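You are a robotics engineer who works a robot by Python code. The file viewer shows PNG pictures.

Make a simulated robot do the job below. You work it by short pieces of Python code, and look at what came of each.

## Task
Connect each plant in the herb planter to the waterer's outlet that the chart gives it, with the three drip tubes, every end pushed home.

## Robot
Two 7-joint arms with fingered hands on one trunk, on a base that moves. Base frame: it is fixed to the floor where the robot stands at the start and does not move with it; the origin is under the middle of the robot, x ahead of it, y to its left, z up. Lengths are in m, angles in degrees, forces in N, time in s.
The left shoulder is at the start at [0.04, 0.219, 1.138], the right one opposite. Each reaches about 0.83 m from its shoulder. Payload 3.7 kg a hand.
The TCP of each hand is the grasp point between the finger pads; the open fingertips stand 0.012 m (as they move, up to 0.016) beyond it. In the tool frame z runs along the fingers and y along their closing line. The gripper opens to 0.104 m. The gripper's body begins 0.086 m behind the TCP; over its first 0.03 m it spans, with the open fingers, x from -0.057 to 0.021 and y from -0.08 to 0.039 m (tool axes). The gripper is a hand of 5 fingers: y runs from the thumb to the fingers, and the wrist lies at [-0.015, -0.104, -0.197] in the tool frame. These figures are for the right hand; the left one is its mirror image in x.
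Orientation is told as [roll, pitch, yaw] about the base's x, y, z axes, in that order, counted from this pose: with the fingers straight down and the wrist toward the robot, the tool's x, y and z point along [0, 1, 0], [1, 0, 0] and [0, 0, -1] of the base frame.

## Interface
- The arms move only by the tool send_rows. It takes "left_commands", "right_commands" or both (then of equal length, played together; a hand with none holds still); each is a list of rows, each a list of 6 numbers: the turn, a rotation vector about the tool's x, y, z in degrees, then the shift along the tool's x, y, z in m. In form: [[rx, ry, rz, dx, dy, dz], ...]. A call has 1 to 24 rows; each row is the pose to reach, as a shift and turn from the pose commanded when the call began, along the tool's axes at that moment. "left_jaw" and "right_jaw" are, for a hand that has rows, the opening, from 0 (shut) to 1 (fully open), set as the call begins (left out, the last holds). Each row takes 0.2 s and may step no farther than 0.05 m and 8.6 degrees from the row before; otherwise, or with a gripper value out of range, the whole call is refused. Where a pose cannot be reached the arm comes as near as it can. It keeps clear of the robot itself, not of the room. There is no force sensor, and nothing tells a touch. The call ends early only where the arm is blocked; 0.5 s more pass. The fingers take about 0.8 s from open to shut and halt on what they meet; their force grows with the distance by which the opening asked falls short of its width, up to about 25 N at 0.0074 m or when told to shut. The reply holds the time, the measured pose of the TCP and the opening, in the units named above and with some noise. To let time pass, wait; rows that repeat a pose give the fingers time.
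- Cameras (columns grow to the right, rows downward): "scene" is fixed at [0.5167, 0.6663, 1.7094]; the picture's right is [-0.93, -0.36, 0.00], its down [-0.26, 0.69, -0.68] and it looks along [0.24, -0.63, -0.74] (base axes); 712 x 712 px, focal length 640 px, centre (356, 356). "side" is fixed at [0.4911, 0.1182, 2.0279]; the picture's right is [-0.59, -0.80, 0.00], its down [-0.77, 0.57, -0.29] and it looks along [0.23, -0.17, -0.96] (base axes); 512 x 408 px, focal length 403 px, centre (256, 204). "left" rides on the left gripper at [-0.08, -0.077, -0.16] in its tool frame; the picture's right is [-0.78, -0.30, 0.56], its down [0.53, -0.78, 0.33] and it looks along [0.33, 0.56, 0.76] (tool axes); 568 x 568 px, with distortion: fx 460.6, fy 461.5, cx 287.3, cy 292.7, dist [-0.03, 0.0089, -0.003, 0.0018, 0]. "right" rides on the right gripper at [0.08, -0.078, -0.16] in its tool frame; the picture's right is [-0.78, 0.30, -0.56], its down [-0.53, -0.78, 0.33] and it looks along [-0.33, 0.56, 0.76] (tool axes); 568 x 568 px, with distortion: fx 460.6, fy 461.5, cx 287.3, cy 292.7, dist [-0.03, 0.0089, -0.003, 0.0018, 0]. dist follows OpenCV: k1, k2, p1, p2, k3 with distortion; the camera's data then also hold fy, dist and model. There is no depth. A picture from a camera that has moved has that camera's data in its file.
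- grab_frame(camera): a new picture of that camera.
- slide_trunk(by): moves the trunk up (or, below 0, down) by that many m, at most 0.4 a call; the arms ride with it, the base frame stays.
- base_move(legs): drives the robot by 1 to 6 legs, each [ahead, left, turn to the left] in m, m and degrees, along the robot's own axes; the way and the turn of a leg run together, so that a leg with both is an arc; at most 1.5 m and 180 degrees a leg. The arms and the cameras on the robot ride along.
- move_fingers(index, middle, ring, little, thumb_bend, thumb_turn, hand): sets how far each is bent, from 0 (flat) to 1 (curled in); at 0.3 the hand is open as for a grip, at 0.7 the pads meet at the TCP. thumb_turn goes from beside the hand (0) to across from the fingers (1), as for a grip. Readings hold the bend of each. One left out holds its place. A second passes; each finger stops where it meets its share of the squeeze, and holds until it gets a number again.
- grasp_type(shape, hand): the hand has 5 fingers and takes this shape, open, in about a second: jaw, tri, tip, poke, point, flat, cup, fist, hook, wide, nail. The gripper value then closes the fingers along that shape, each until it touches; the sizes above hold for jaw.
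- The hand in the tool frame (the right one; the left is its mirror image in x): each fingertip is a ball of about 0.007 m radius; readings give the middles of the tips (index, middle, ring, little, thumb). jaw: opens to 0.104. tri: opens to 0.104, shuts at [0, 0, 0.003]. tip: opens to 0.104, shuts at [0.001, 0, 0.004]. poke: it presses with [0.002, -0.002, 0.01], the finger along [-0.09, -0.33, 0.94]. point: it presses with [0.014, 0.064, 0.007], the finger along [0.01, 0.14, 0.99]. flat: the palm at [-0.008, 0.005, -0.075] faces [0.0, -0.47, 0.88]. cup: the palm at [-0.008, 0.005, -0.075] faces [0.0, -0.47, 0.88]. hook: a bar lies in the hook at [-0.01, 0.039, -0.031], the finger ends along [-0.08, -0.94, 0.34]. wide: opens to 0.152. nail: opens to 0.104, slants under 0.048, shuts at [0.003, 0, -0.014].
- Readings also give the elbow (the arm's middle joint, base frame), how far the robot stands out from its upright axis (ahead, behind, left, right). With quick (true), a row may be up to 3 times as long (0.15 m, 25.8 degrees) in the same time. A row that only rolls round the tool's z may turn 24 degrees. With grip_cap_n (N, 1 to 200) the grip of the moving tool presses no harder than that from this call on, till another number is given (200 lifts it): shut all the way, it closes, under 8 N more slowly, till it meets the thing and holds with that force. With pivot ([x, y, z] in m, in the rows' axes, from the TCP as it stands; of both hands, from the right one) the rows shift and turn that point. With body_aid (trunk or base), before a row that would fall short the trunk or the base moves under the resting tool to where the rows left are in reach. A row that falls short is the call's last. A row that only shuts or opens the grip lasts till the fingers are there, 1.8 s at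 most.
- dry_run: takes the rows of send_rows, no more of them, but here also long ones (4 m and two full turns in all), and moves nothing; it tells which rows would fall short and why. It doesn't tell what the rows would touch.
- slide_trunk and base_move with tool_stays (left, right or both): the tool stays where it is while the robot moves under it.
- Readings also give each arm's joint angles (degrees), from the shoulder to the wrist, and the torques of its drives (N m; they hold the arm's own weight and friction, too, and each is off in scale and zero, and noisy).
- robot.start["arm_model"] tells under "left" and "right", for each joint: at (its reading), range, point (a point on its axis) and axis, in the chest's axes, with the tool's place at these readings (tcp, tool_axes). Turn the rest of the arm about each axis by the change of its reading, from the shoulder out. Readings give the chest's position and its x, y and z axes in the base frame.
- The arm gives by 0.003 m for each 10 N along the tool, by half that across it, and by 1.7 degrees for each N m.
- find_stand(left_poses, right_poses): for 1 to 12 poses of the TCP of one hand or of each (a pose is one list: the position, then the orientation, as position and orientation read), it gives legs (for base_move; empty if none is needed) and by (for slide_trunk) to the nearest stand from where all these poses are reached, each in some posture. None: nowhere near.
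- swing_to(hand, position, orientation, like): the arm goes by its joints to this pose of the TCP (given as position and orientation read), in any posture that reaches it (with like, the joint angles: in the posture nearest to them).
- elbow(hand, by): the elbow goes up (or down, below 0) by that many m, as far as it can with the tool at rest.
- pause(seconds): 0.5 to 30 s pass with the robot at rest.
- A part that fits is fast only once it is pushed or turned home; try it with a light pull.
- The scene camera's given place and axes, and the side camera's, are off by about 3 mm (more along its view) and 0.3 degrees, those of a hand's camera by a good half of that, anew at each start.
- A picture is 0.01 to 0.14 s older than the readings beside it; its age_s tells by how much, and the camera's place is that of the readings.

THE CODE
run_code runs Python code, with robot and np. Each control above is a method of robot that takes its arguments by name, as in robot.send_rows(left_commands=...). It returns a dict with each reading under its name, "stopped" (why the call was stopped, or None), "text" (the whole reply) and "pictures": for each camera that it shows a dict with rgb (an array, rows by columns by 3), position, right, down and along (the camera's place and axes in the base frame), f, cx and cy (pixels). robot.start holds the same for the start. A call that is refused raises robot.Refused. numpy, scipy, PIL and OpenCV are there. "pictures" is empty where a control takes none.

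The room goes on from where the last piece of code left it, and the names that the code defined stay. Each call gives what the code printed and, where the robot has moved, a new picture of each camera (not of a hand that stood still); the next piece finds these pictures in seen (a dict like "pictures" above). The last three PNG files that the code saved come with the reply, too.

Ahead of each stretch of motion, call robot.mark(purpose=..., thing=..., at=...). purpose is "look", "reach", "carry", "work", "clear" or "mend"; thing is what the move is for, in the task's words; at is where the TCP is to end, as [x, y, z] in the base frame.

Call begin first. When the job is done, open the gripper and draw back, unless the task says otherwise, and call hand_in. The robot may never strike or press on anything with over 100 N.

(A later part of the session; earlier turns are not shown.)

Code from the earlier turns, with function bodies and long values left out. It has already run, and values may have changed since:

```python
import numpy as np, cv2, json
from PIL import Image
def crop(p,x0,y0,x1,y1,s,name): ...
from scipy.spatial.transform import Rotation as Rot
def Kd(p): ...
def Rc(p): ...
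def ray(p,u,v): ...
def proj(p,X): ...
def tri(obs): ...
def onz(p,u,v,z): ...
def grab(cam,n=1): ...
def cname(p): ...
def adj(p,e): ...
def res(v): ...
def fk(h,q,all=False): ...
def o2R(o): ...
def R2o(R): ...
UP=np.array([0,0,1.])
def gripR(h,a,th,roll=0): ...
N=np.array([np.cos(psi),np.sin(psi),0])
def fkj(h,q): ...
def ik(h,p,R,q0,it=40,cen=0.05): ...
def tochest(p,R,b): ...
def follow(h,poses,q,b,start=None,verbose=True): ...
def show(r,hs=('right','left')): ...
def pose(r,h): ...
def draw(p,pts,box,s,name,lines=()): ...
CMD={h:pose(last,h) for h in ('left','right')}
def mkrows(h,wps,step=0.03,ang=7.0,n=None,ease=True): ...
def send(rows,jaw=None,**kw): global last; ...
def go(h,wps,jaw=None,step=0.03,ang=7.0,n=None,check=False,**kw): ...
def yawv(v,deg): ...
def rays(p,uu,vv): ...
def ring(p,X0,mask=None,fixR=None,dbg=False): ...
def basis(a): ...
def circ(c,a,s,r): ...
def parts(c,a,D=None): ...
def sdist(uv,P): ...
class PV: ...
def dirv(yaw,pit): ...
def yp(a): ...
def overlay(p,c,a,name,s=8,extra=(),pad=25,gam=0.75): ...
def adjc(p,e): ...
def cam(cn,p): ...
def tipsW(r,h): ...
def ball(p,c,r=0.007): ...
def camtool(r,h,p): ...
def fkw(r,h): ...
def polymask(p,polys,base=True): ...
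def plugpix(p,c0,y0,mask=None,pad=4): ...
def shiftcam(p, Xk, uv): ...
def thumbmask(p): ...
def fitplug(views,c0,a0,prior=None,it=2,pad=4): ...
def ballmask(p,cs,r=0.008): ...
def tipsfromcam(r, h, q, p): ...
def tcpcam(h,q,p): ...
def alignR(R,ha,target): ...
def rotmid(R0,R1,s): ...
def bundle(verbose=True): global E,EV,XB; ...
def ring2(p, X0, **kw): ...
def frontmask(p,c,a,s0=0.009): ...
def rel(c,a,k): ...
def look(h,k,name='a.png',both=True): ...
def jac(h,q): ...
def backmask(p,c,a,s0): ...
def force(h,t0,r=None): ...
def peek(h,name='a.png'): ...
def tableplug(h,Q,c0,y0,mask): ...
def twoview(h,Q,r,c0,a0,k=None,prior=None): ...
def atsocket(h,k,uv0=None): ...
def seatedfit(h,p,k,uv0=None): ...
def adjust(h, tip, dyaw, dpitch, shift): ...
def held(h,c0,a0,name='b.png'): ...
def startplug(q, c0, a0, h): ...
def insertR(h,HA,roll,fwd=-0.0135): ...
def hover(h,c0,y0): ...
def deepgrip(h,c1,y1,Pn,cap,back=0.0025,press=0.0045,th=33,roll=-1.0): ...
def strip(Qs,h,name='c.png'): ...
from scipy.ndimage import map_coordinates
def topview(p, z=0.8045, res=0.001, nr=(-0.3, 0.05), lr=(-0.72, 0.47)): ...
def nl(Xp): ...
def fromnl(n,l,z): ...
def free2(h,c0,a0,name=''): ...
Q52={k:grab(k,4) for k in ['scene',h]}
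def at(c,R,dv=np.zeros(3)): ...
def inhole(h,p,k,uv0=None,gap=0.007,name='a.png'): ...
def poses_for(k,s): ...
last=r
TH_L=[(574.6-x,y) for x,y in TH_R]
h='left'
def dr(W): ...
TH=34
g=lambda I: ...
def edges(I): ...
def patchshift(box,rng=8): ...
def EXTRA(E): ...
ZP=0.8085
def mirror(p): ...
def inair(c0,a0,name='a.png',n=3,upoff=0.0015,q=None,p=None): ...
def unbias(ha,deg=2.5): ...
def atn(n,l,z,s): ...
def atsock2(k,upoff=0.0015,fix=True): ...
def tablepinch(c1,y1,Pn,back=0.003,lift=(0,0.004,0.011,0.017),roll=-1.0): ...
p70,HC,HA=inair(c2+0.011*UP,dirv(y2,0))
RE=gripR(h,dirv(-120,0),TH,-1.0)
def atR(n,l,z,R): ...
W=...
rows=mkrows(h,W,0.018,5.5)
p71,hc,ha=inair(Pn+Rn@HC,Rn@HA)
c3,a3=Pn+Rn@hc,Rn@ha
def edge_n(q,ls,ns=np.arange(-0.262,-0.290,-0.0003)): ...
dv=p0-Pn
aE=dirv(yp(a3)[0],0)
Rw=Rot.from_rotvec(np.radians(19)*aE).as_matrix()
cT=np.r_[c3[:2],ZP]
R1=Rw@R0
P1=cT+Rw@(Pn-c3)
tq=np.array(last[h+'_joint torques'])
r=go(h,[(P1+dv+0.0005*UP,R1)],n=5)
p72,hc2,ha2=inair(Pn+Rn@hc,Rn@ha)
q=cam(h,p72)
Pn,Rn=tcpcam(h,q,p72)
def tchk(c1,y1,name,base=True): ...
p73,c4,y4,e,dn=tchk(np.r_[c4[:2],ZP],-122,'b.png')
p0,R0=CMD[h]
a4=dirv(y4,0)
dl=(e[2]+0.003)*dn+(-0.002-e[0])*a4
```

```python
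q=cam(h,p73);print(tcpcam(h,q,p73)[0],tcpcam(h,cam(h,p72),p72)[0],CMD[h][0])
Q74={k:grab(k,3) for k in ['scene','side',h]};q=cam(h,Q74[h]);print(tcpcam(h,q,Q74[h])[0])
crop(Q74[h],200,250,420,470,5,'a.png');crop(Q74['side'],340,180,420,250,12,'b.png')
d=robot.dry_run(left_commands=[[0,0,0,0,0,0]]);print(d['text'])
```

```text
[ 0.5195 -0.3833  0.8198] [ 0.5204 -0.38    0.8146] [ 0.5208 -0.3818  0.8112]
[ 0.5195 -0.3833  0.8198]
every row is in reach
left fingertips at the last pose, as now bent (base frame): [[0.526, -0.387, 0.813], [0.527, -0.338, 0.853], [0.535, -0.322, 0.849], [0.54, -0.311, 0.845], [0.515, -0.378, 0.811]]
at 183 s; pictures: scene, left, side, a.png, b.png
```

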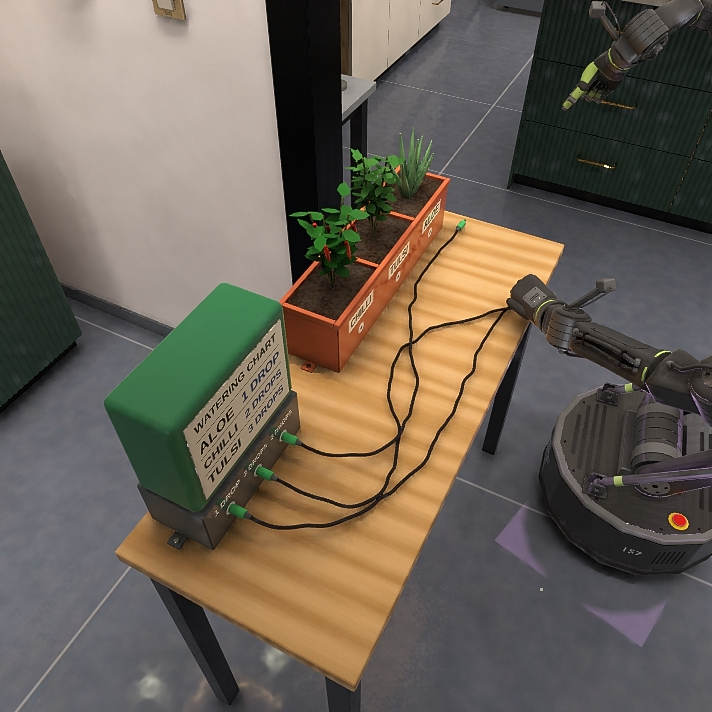

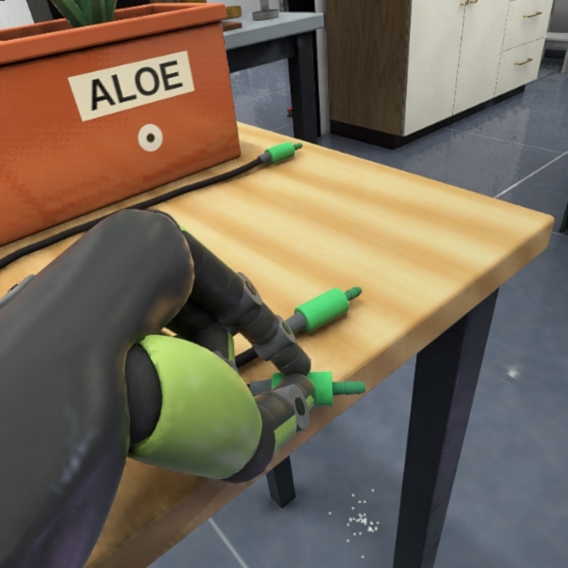

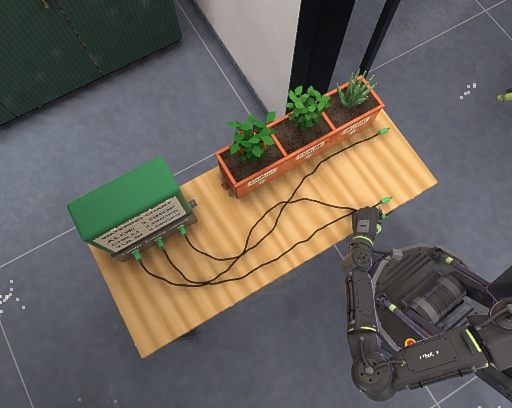

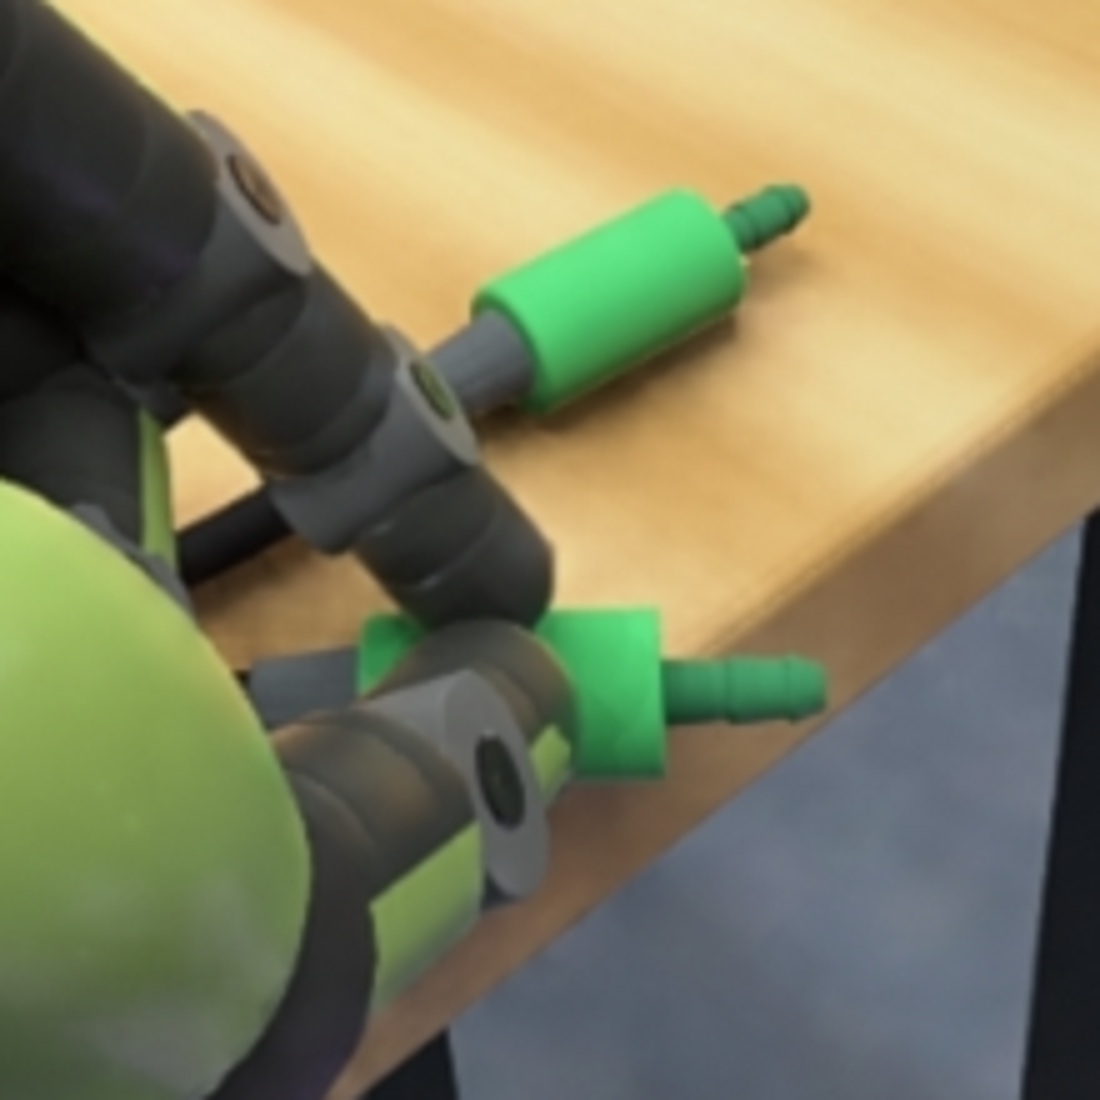

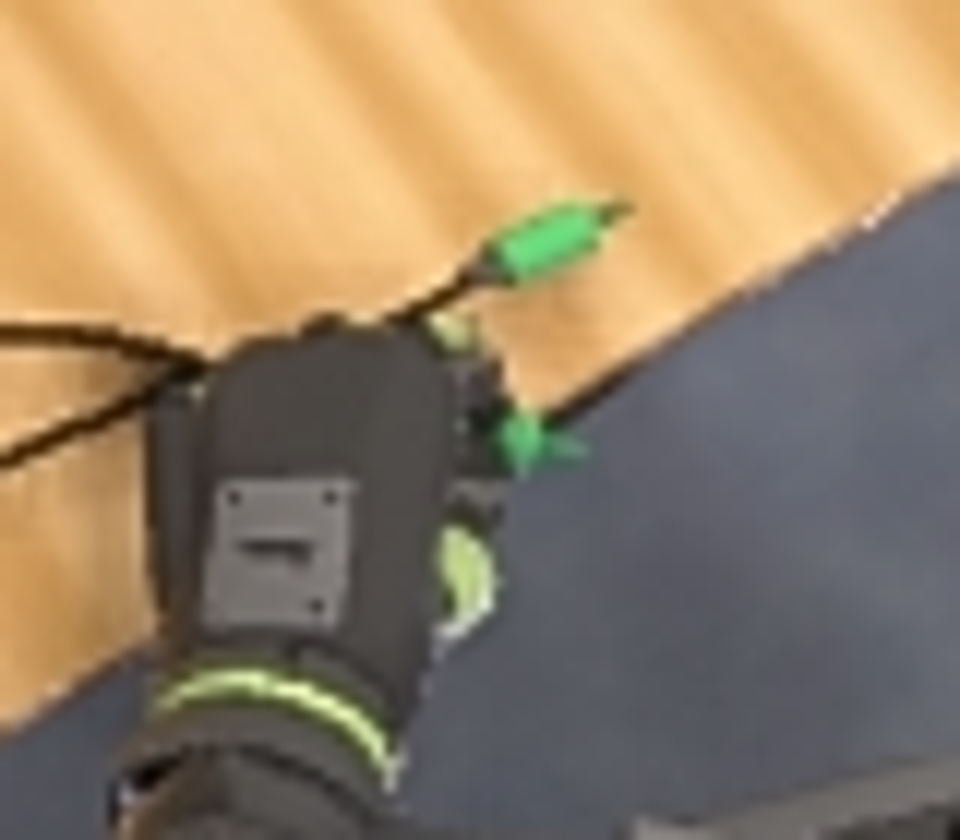

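```python
p0,R0=CMD[h]
rows=np.array([np.r_[0,0,0,R0.T@(z*UP)] for z in (0.005,0.005)])
r=send({h:rows},{h:0.28})
p75,c5,y5,e,dn=tchk(c4,y4,'a.png',base=False)
```

```text
left n 2 t 184.0 stopped None pos [ 0.5192 -0.3788  0.817 ] dev mm [-1.6  3.   0.8] deg [-0.06 -0.15 -0.02] w 0.0303
   q [33.9, 68.5, -65.7, 109.3, 131.7, -18.9, -40.0] tq [9.37, 6.39, 4.73, 3.26, 0.2, 0.28, 0.02] tips [-0.0004, 0.023, 0.0036] [-0.0006, -0.0226, 0.0032] chest [0.1223, -0.5396, 1.1465]
[ 0.5211 -0.3892  0.8085] [-0.2708 -0.3296] -143.44574466972935 tips [-11.3  13.   14.4] [  6.1 -26.8   0.6]
mid rel plug (axial,y,out-of-hand up) [-2.6 -2.7  8.9]
at 184 s; pictures: scene, left, side, a.png
```

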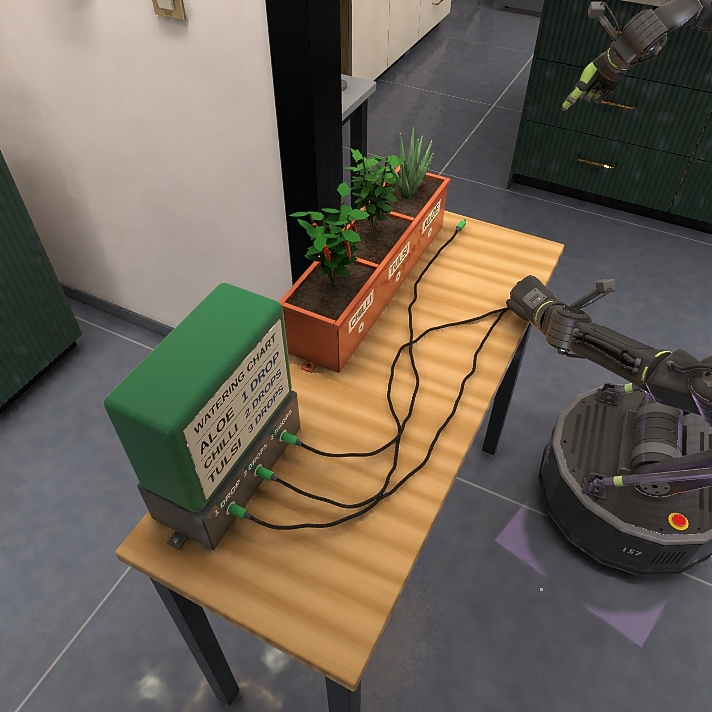

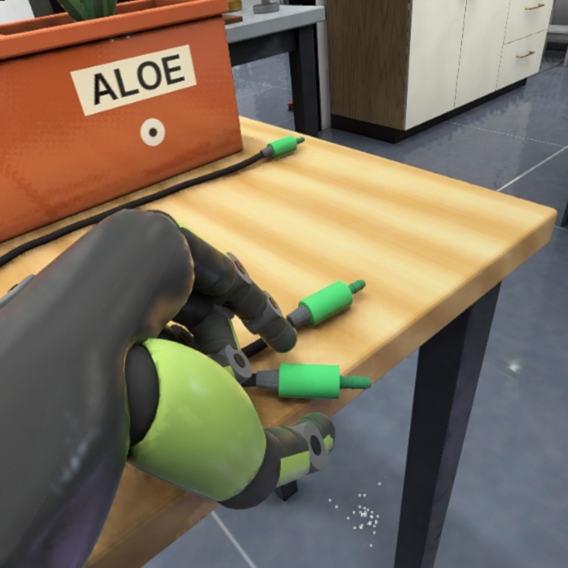

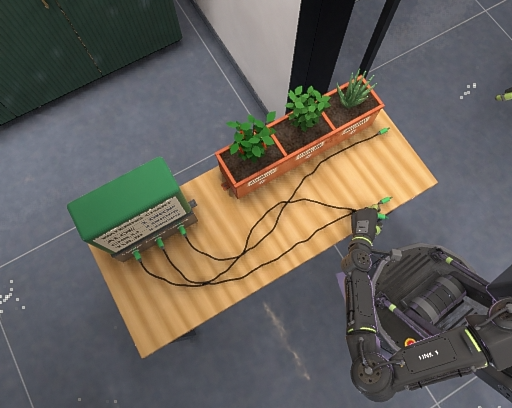

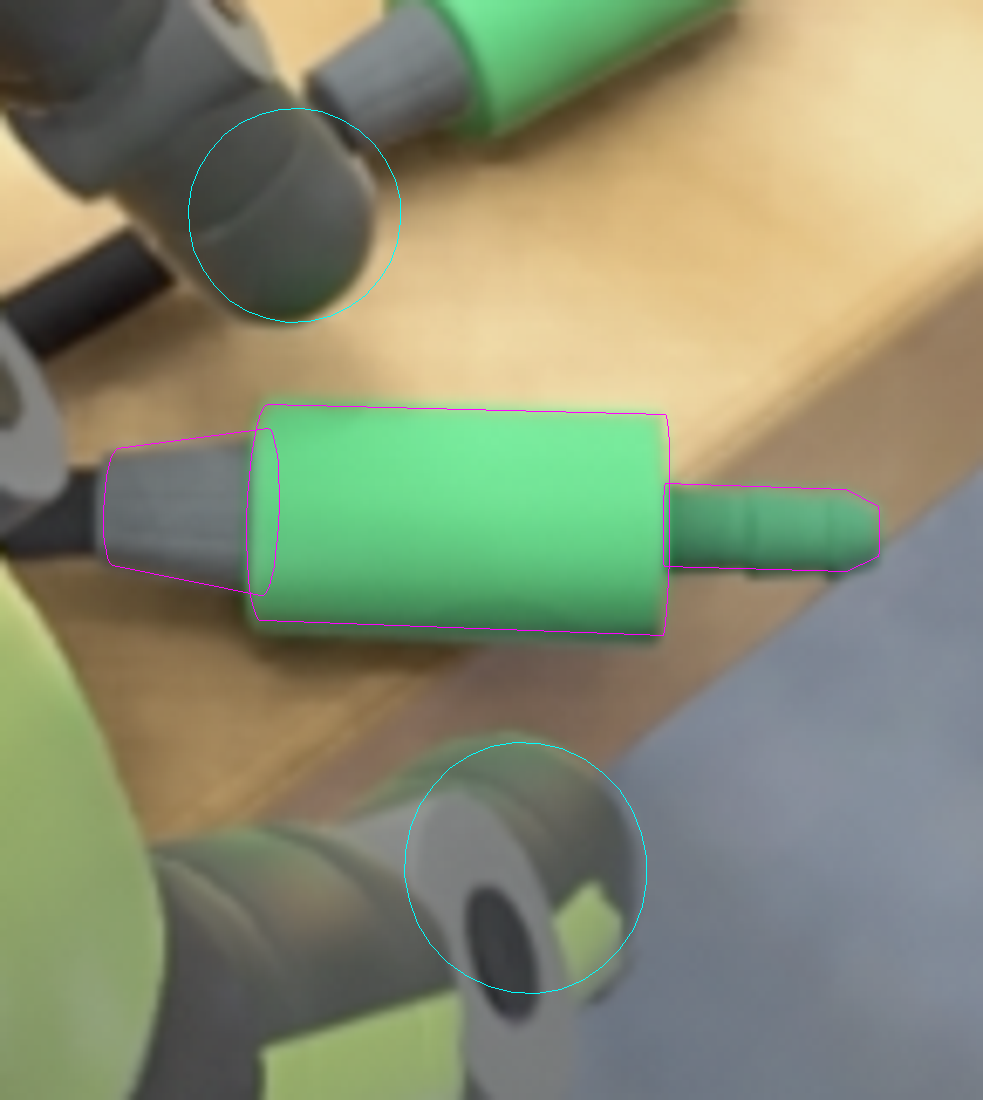

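```python
q=cam(h,p75);Pn,Rn=tcpcam(h,q,p75);p0,R0=CMD[h];dv=p0-Pn;print(dv*1000)
cF=fromnl(-0.2775,-0.3232,ZP)
aF=dirv(-135,0);RF=gripR(h,aF,TH,18.0)
dnF=RF@np.array([np.sin(np.radians(TH)),0,np.cos(np.radians(TH))])
offc=np.array([-0.0003,-0.0008,0.0035])
PF=cF-0.002*aF+0.003*dnF-RF@offc
print('move',(PF-Pn)*1000)
for nm,t in [('idx open',[-0.0004,0.0245,0.0036]),('thumb open',[-0.0006,-0.0245,0.0032]),('idx shut',[-0.0007,0.0115,0.0044]),('thumb shut',[0,-0.0125,0.0025])]:
    X=PF+RF@t;print(nm,nl(X),((X[2]-ZP)*1000).round(1))
W=[(Pn+dv+(PF-Pn)*[0.8,0.8,0.3],rotmid(R0,RF,0.7)),(PF+dv*[1,1,0]-0.0022*UP,RF)]
go(h,W,n=4,check=True)
follow(h,[('F',PF,RF)],last['left_joint angles'],(0.1237,-0.541,0.3,1.147))
```

```text
[ 1.3902 -2.2973 -2.088 ]
move [-0.78   -0.1679 -9.8105]
idx open [-0.2568 -0.3374] 4.9
thumb open [-0.2933 -0.3081] -9.8
idx shut [-0.2668 -0.3303] 0.5
thumb shut [-0.2839 -0.3145] -5.8
every row is in reach
left fingertips at the last pose, as now bent (base frame): [[0.533, -0.398, 0.811], [0.533, -0.347, 0.839], [0.544, -0.332, 0.836], [0.552, -0.323, 0.835], [0.503, -0.367, 0.798]]
   F [ 25.  59. -47.  99. 123. -44. -43.] err 0.0000 elbow [ 0.13  0.48 -0.15] wrist [ 0.38  0.35 -0.22]
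at 185 s; pictures: scene, side
```

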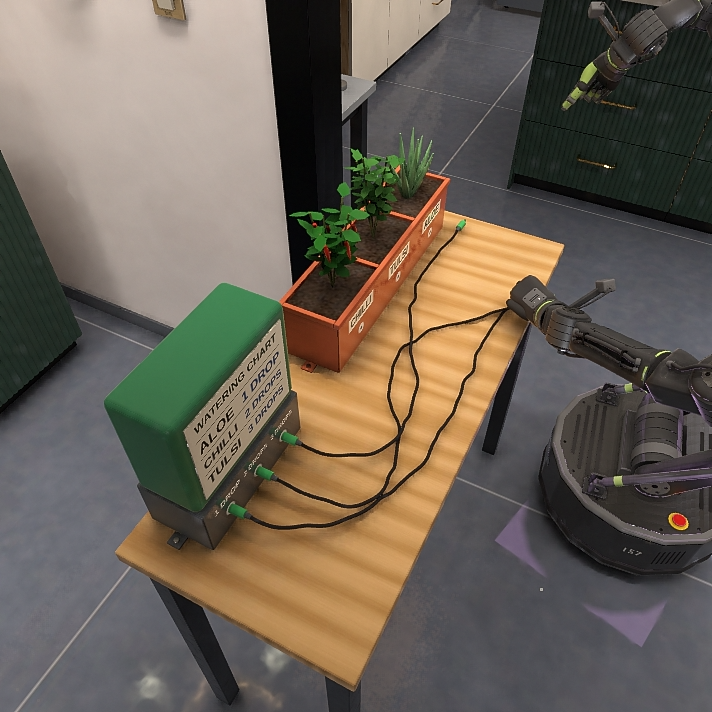

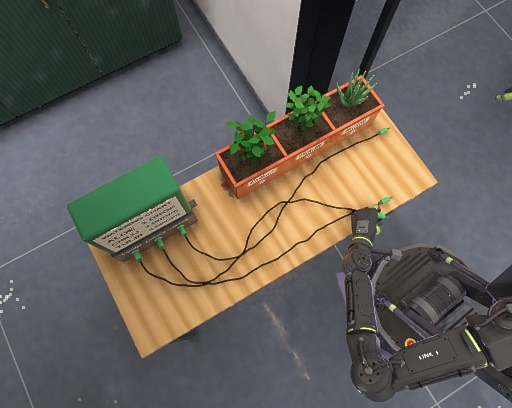

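```python
tq=np.array(last[h+'_joint torques'])
r=go(h,W,jaw=0.31,n=4);force(h,tq)
p76,c6,y6,e,dn=tchk(c5,y5,'a.png',base=False)
q=cam(h,p76);Pn,Rn=tcpcam(h,q,p76);print('tcp-target',(Pn-PF)*1000)
```

```text
left n 4 t 186.1 stopped None pos [ 0.5196 -0.3814  0.8073] dev mm [-0.4  0.5  1. ] deg [ 0.  0. -0.] w 0.0333
   q [37.5, 62.2, -64.4, 98.6, 134.0, -37.9, -49.8] tq [10.08, 6.12, 5.13, 3.5, 0.49, 0.22, 0.04] tips [-0.0004, 0.023, 0.0036] [-0.0006, -0.0236, 0.0031] chest [0.1241, -0.5406, 1.1473]
force n,l,up [-0.1 -0.   1.6]
[ 0.5216 -0.3923  0.8085] [-0.2699 -0.3326] -143.26502631541192 tips [-5.1 14.   6.3] [  1.2 -30.   -7.9]
mid rel plug (axial,y,out-of-hand up) [-1.9 -7.5  1.7]
tcp-target [ 1.009  -3.0477  1.6972]
at 186 s; pictures: scene, left, side, a.png
```

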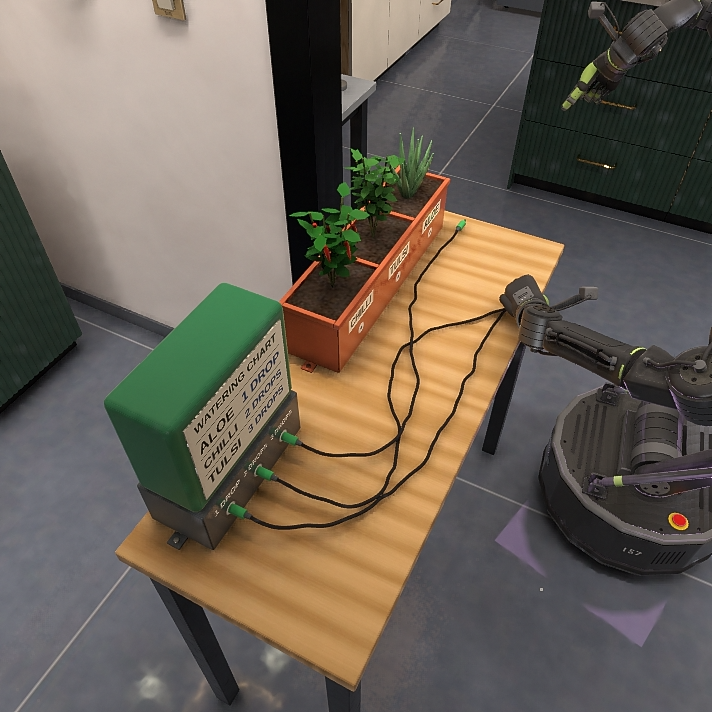

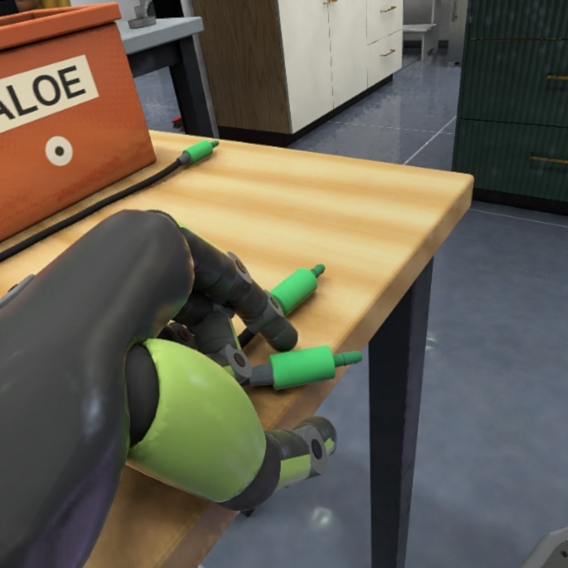

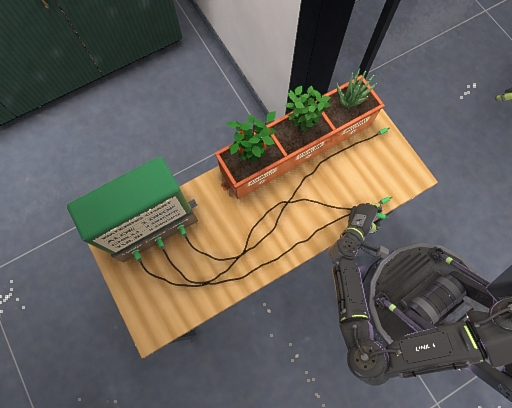

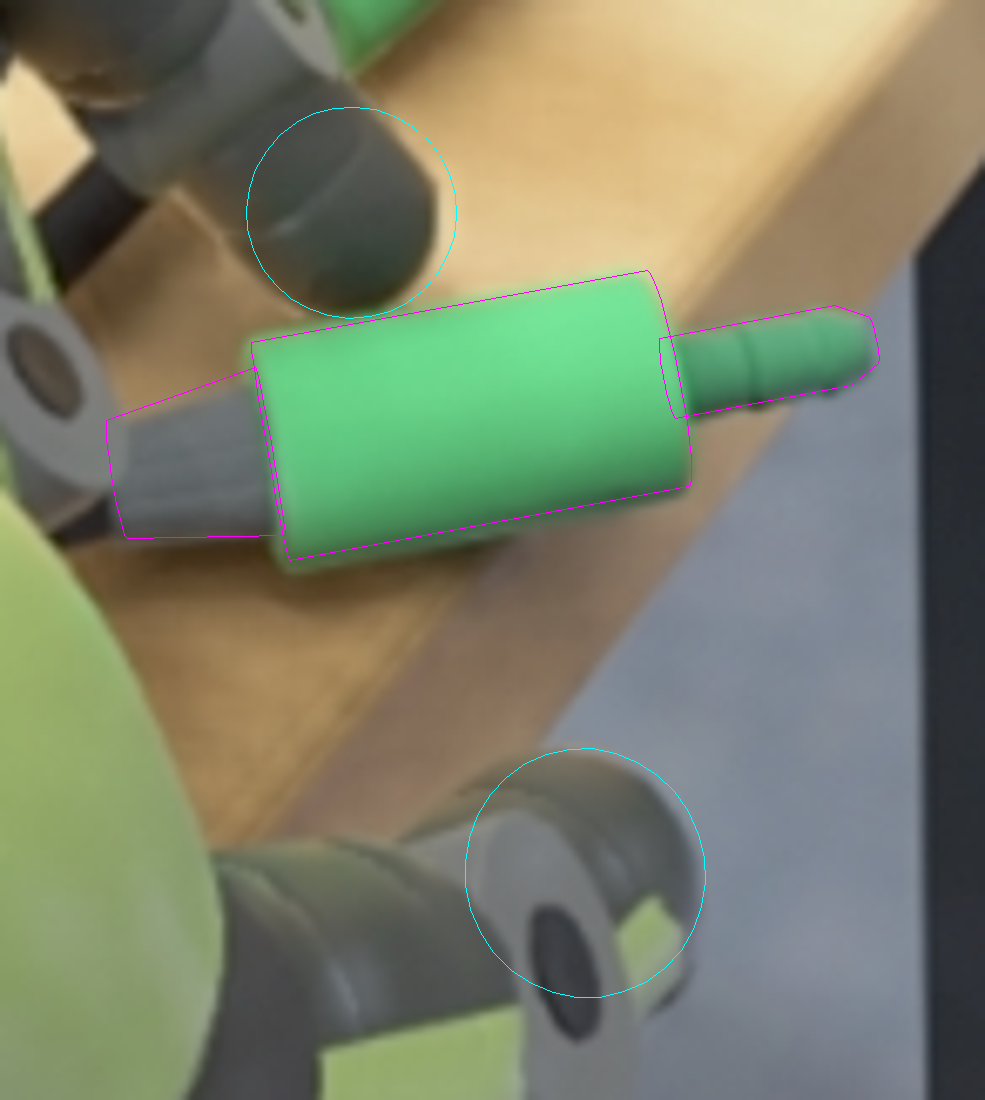

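```python
p0,R0=CMD[h];tq=np.array(last[h+'_joint torques'])
r=go(h,[(p0-0.0025*UP-0.0008*N,R0)],n=1)
r=send({h:np.zeros((1,6))},{h:0.0},grip_cap_n=3);force(h,tq)
p77,c7,y7,e,dn=tchk(c6-0.006*R0[:,1]*[1,1,0],-138,'a.png')
```

```text
left n 1 t 187.0 stopped None pos [ 0.5167 -0.3796  0.8065] dev mm [-2.5  2.3  2.7] deg [-0.07 -0.07  0.1 ] w 0.0333
   q [37.1, 62.3, -64.3, 98.6, 134.1, -37.7, -50.2] tq [9.87, 5.99, 5.45, 3.3, 0.59, 0.15, 0.07] tips [-0.0004, 0.023, 0.0036] [-0.0006, -0.0236, 0.0031] chest [0.124, -0.5405, 1.1472]
left n 1 t 188.7 stopped None pos [ 0.518  -0.3818  0.8069] dev mm [-1.2  0.1  3.1] deg [-0.28 -0.28  0.2 ] w 0.0062
   q [37.2, 62.2, -64.2, 98.6, 134.2, -37.8, -50.2] tq [8.57, 5.85, 4.13, 2.29, 0.18, -0.02, -0.09] tips [-0.0013, 0.0098, 0.005] [0.0, -0.0148, 0.0026] chest [0.1237, -0.5405, 1.1472]
force n,l,up [-0.9  0.9 -2.7]
[ 0.5148 -0.3831  0.8085] [-0.2777 -0.3243] -148.0950597195454 tips [-2.6 12.5  0.4] [  0.5 -11.1  -6.3]
mid rel plug (axial,y,out-of-hand up) [-1.1 -0.1 -3.1]
at 189 s; pictures: scene, left, side, a.png
```

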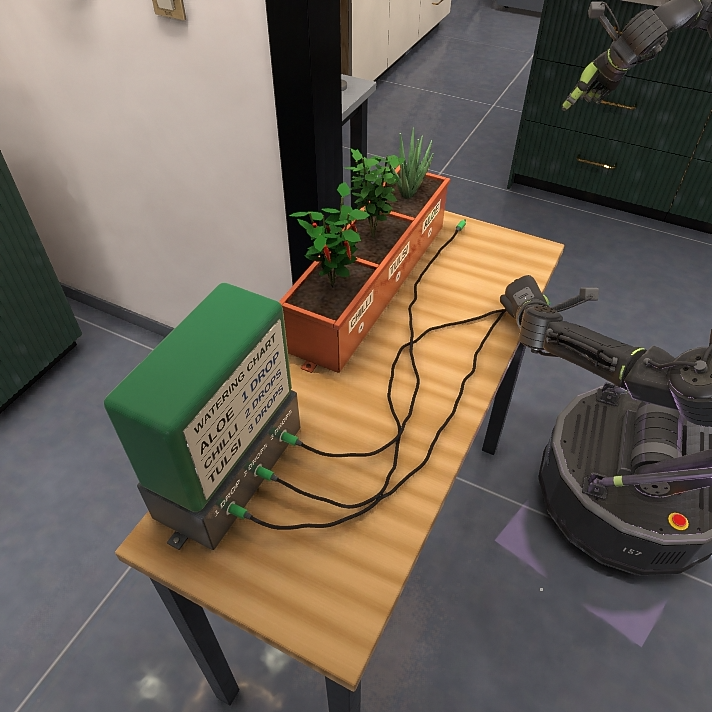

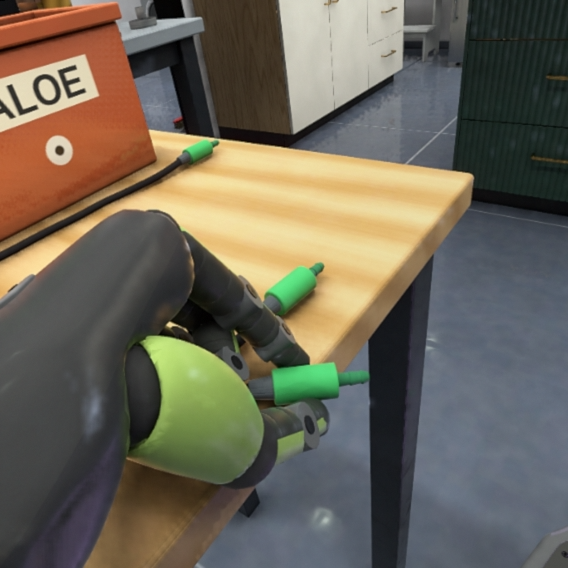

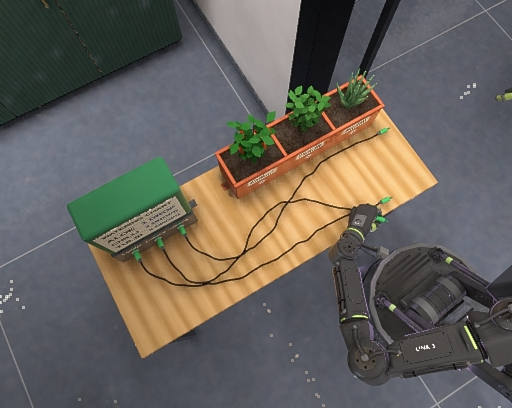

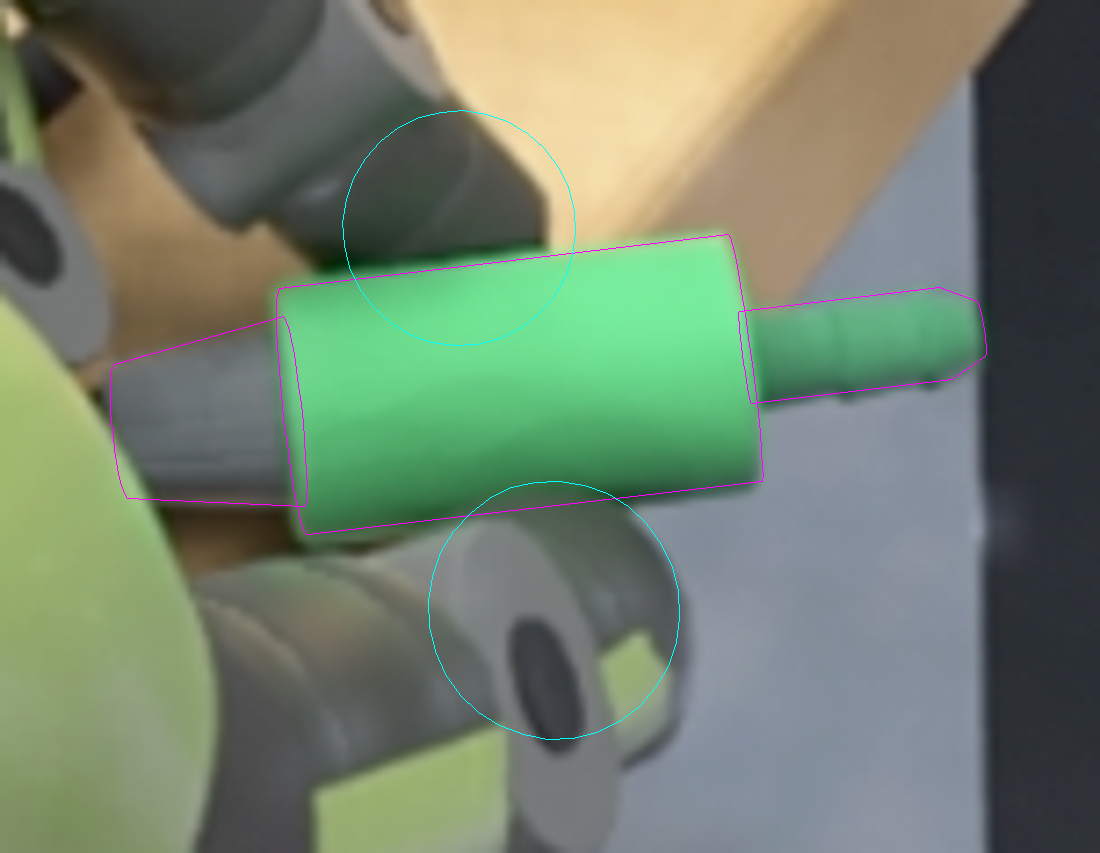

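```python
p0,R0=CMD[h]
robot.mark(purpose='carry',thing='drip tube from outlet 2 DROPS to the chilli inlet',at=[float(x) for x in XB['chilli']-0.04*N])
rows=np.array([np.r_[0,0,0,R0.T@(z*UP)] for z in (0,0.002,0.008,0.018,0.028)])
r=send({h:rows},{h:0.0},grip_cap_n=25)
p78,HC,HA=inair(c7+0.025*UP,dirv(-140,0),upoff=-0.003)
strip([p77,p78,{'rgb':mirror(Q52['right'])},p70],h)
```

```text
left n 5 t 190.2 stopped None pos [ 0.5178 -0.3827  0.8342] dev mm [-1.4 -0.8  2.4] deg [-0.07 -0.21  0.03] w 0.0056
   q [39.6, 64.5, -64.1, 102.3, 132.6, -37.8, -45.2] tq [9.63, 5.47, 5.5, 2.39, 0.7, 0.14, -0.04] tips [-0.0015, 0.0076, 0.005] [0.0, -0.0143, 0.0038] chest [0.124, -0.5405, 1.1472]
plug [ 0.5146 -0.3843  0.8344] yaw -148.0 pitch 2.0 sd [0.05 0.05 0.04 0.45 0.49] tip [ 0.4922 -0.3983  0.8354]
tips in plug frame (axial,left,up) mm [-2.2  8.8 -0.2] [  0.4 -11.9  -7. ]
in hand [-3.3326 -0.9392  2.5167] [-0.8658 -0.2012  0.4581]
at 190 s; pictures: scene, left, side, a.png, c.png
```

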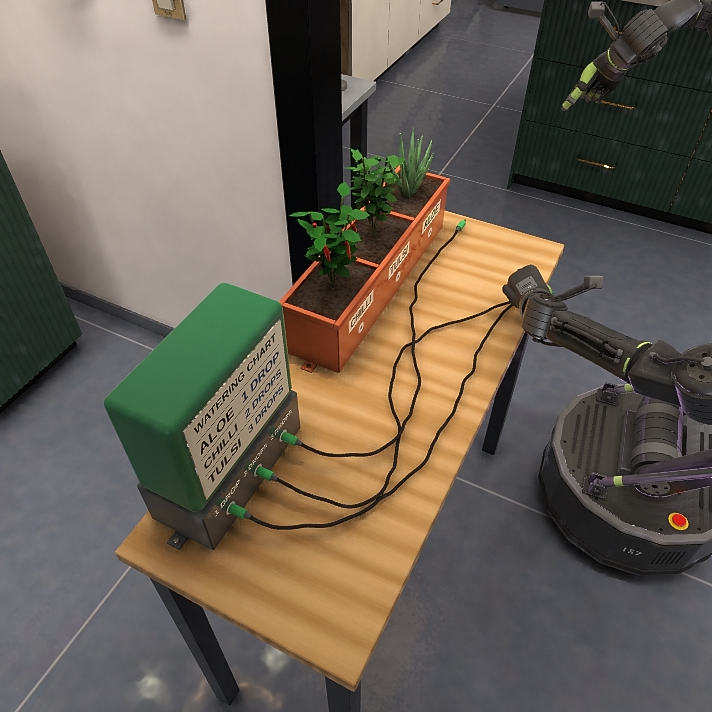

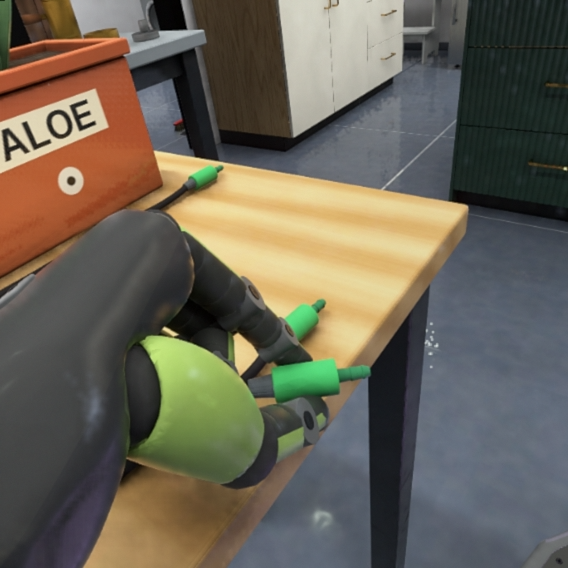

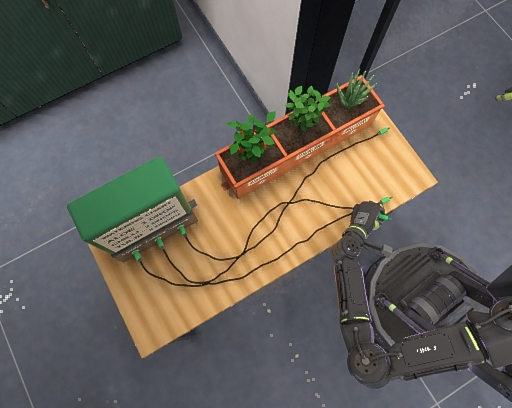

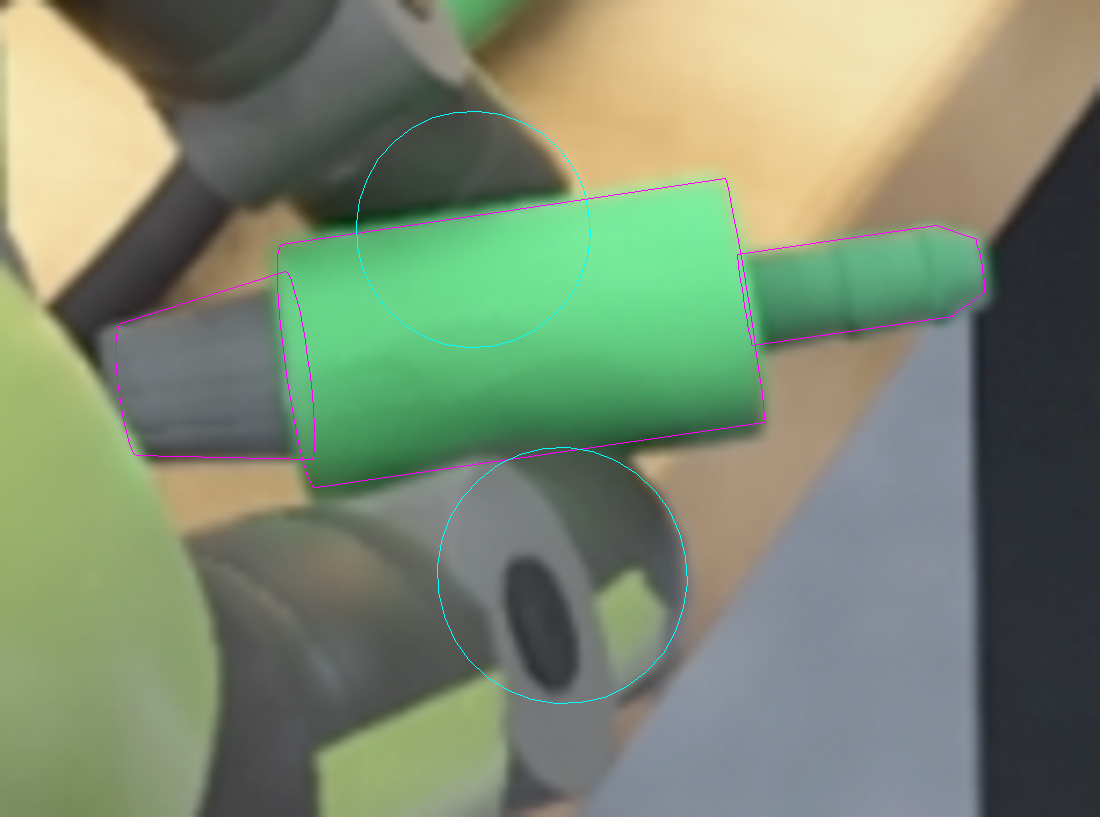

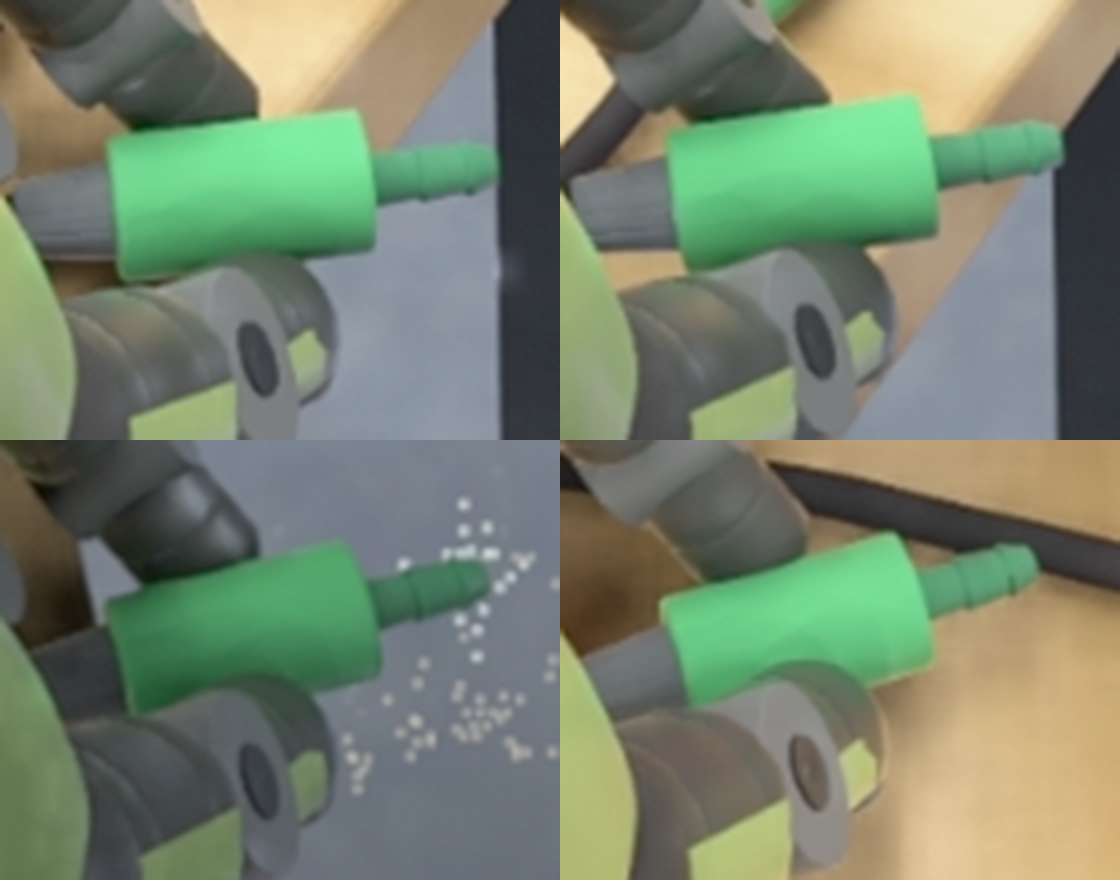

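```python
p79,HC,HA=inair(np.array([0.5146,-0.3843,0.8344]),dirv(-148,2),upoff=-0.005)
strip([p78,p79],h)
HAu=unbias(HA,1.5);HAm=HAu*[1,0.5,1];HAm/=np.linalg.norm(HAm)
RI=insertR(h,HAm,-13)
p0,R0=CMD[h]
def Ry(yaw,roll): return gripR(h,dirv(yaw,0),32.5,roll)
W1=[atR(-0.255,-0.312,0.868,Ry(-117,5)),atR(-0.175,-0.272,0.885,Ry(-68,-7)),atR(-0.105,-0.195,0.885,rotmid(Ry(-68,-7),RI,0.72))]
rows=mkrows(h,W1,0.016,6.0);print(len(rows),np.linalg.norm(np.diff(rows[:,:3],axis=0),axis=1).max())
d=robot.dry_run(left_commands=rows.tolist());print(d['text'][:200])
```

```text
plug [ 0.5138 -0.3831  0.8361] yaw -147.7 pitch 2.0 sd [0.05 0.05 0.04 0.4  0.43] tip [ 0.4914 -0.3972  0.837 ]
tips in plug frame (axial,left,up) mm [-2.2 10.3 -1.8] [  0.3 -10.4  -8.6]
in hand [-4.141  -1.8415  0.6798] [-0.8657 -0.1977  0.4598]
plug pitch by hand (np.float64(-6.3000000000000025), np.float64(2.481987754738504)) cam fwd -0.013499999999408088
24 5.533024926845977
every row is in reach
left fingertips at the last pose, as now bent (base frame): [[0.703, -0.264, 0.88], [0.662, -0.25, 0.929], [0.645, -0.246, 0.927], [0.633, -0.243, 0.925], [0.693, -0.284, 0.885]]
at 190 s; pictures: scene, side, a.png, c.png
```

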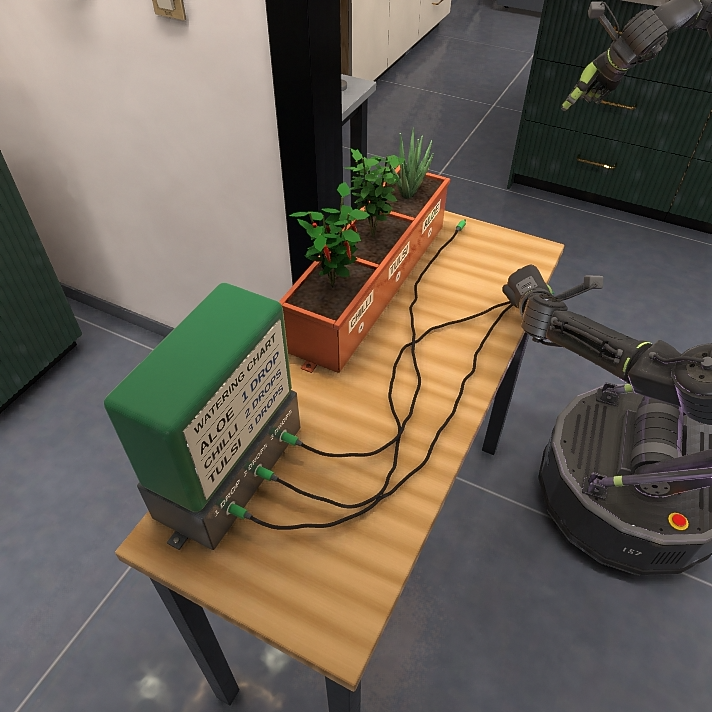

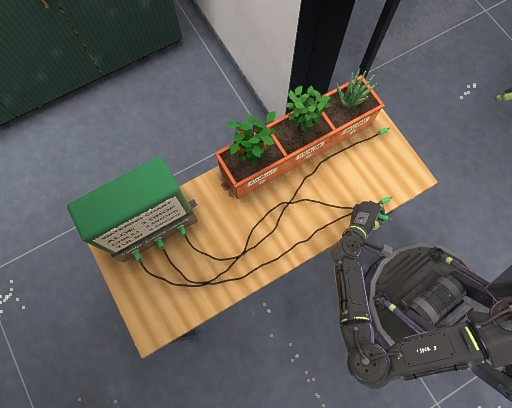

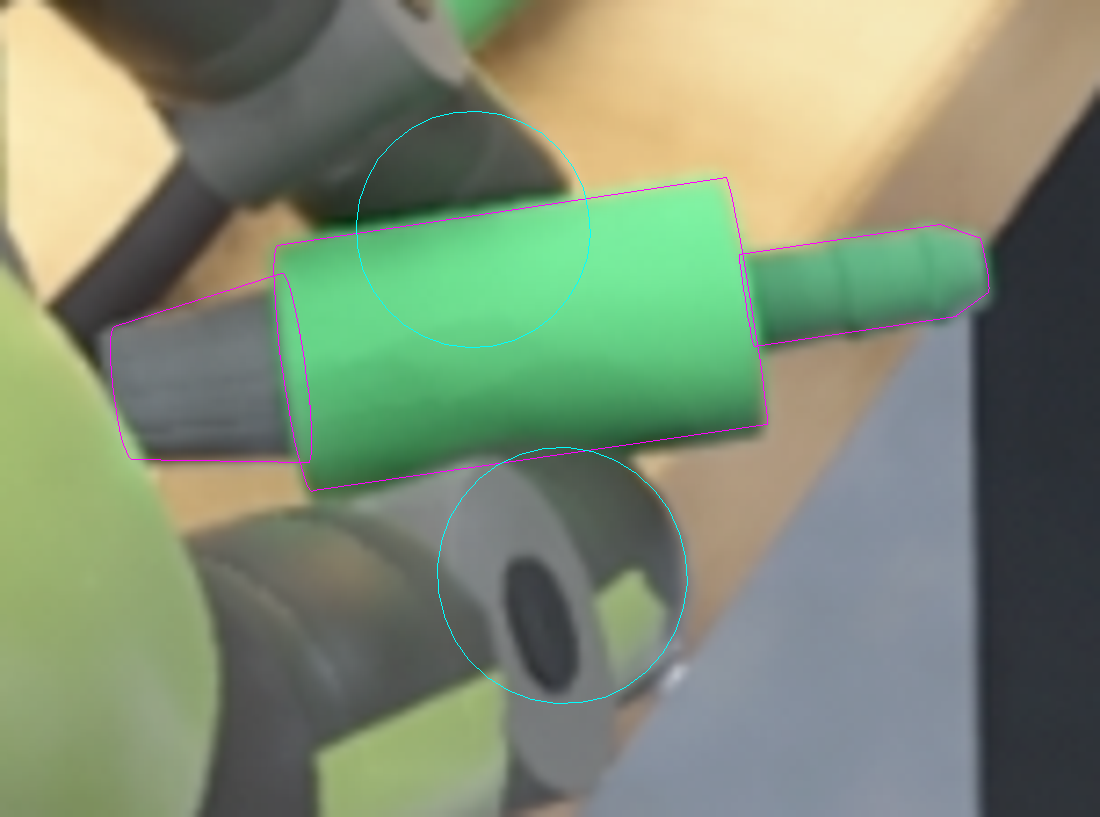

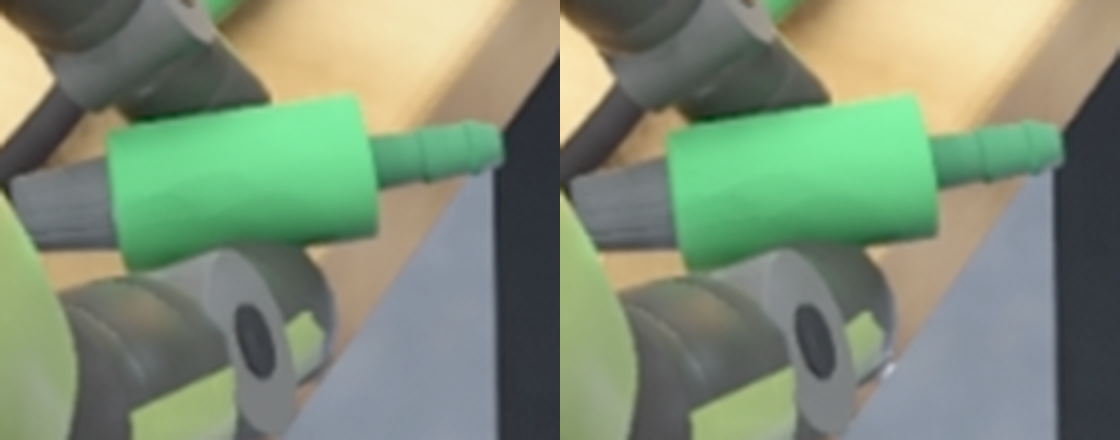

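```python
r=send({h:rows})
Q80={k:grab(k,2) for k in ['scene','side',h]}
strip([p79,Q80[h]],h)
Image.fromarray(np.vstack([topview(cam(k,Q80[k]))[0] for k in ['side','scene']])).save('b.png')
```

```text
left n 24 t 195.5 stopped None pos [ 0.6968 -0.2722  0.8827] dev mm [-0.7 -1.4 -0.3] deg [ 0.18  0.18 -0.25] w 0.0001
   q [63.7, 50.1, -70.6, 103.0, 36.5, -83.4, 134.3] tq [13.6, 2.84, 5.46, 1.52, -0.8, 0.12, -0.03] tips [-0.0027, -0.0004, 0.0025] [0.0005, -0.0091, 0.0022] chest [0.123, -0.5405, 1.1458]
at 196 s; pictures: scene, left, side, c.png, b.png
```

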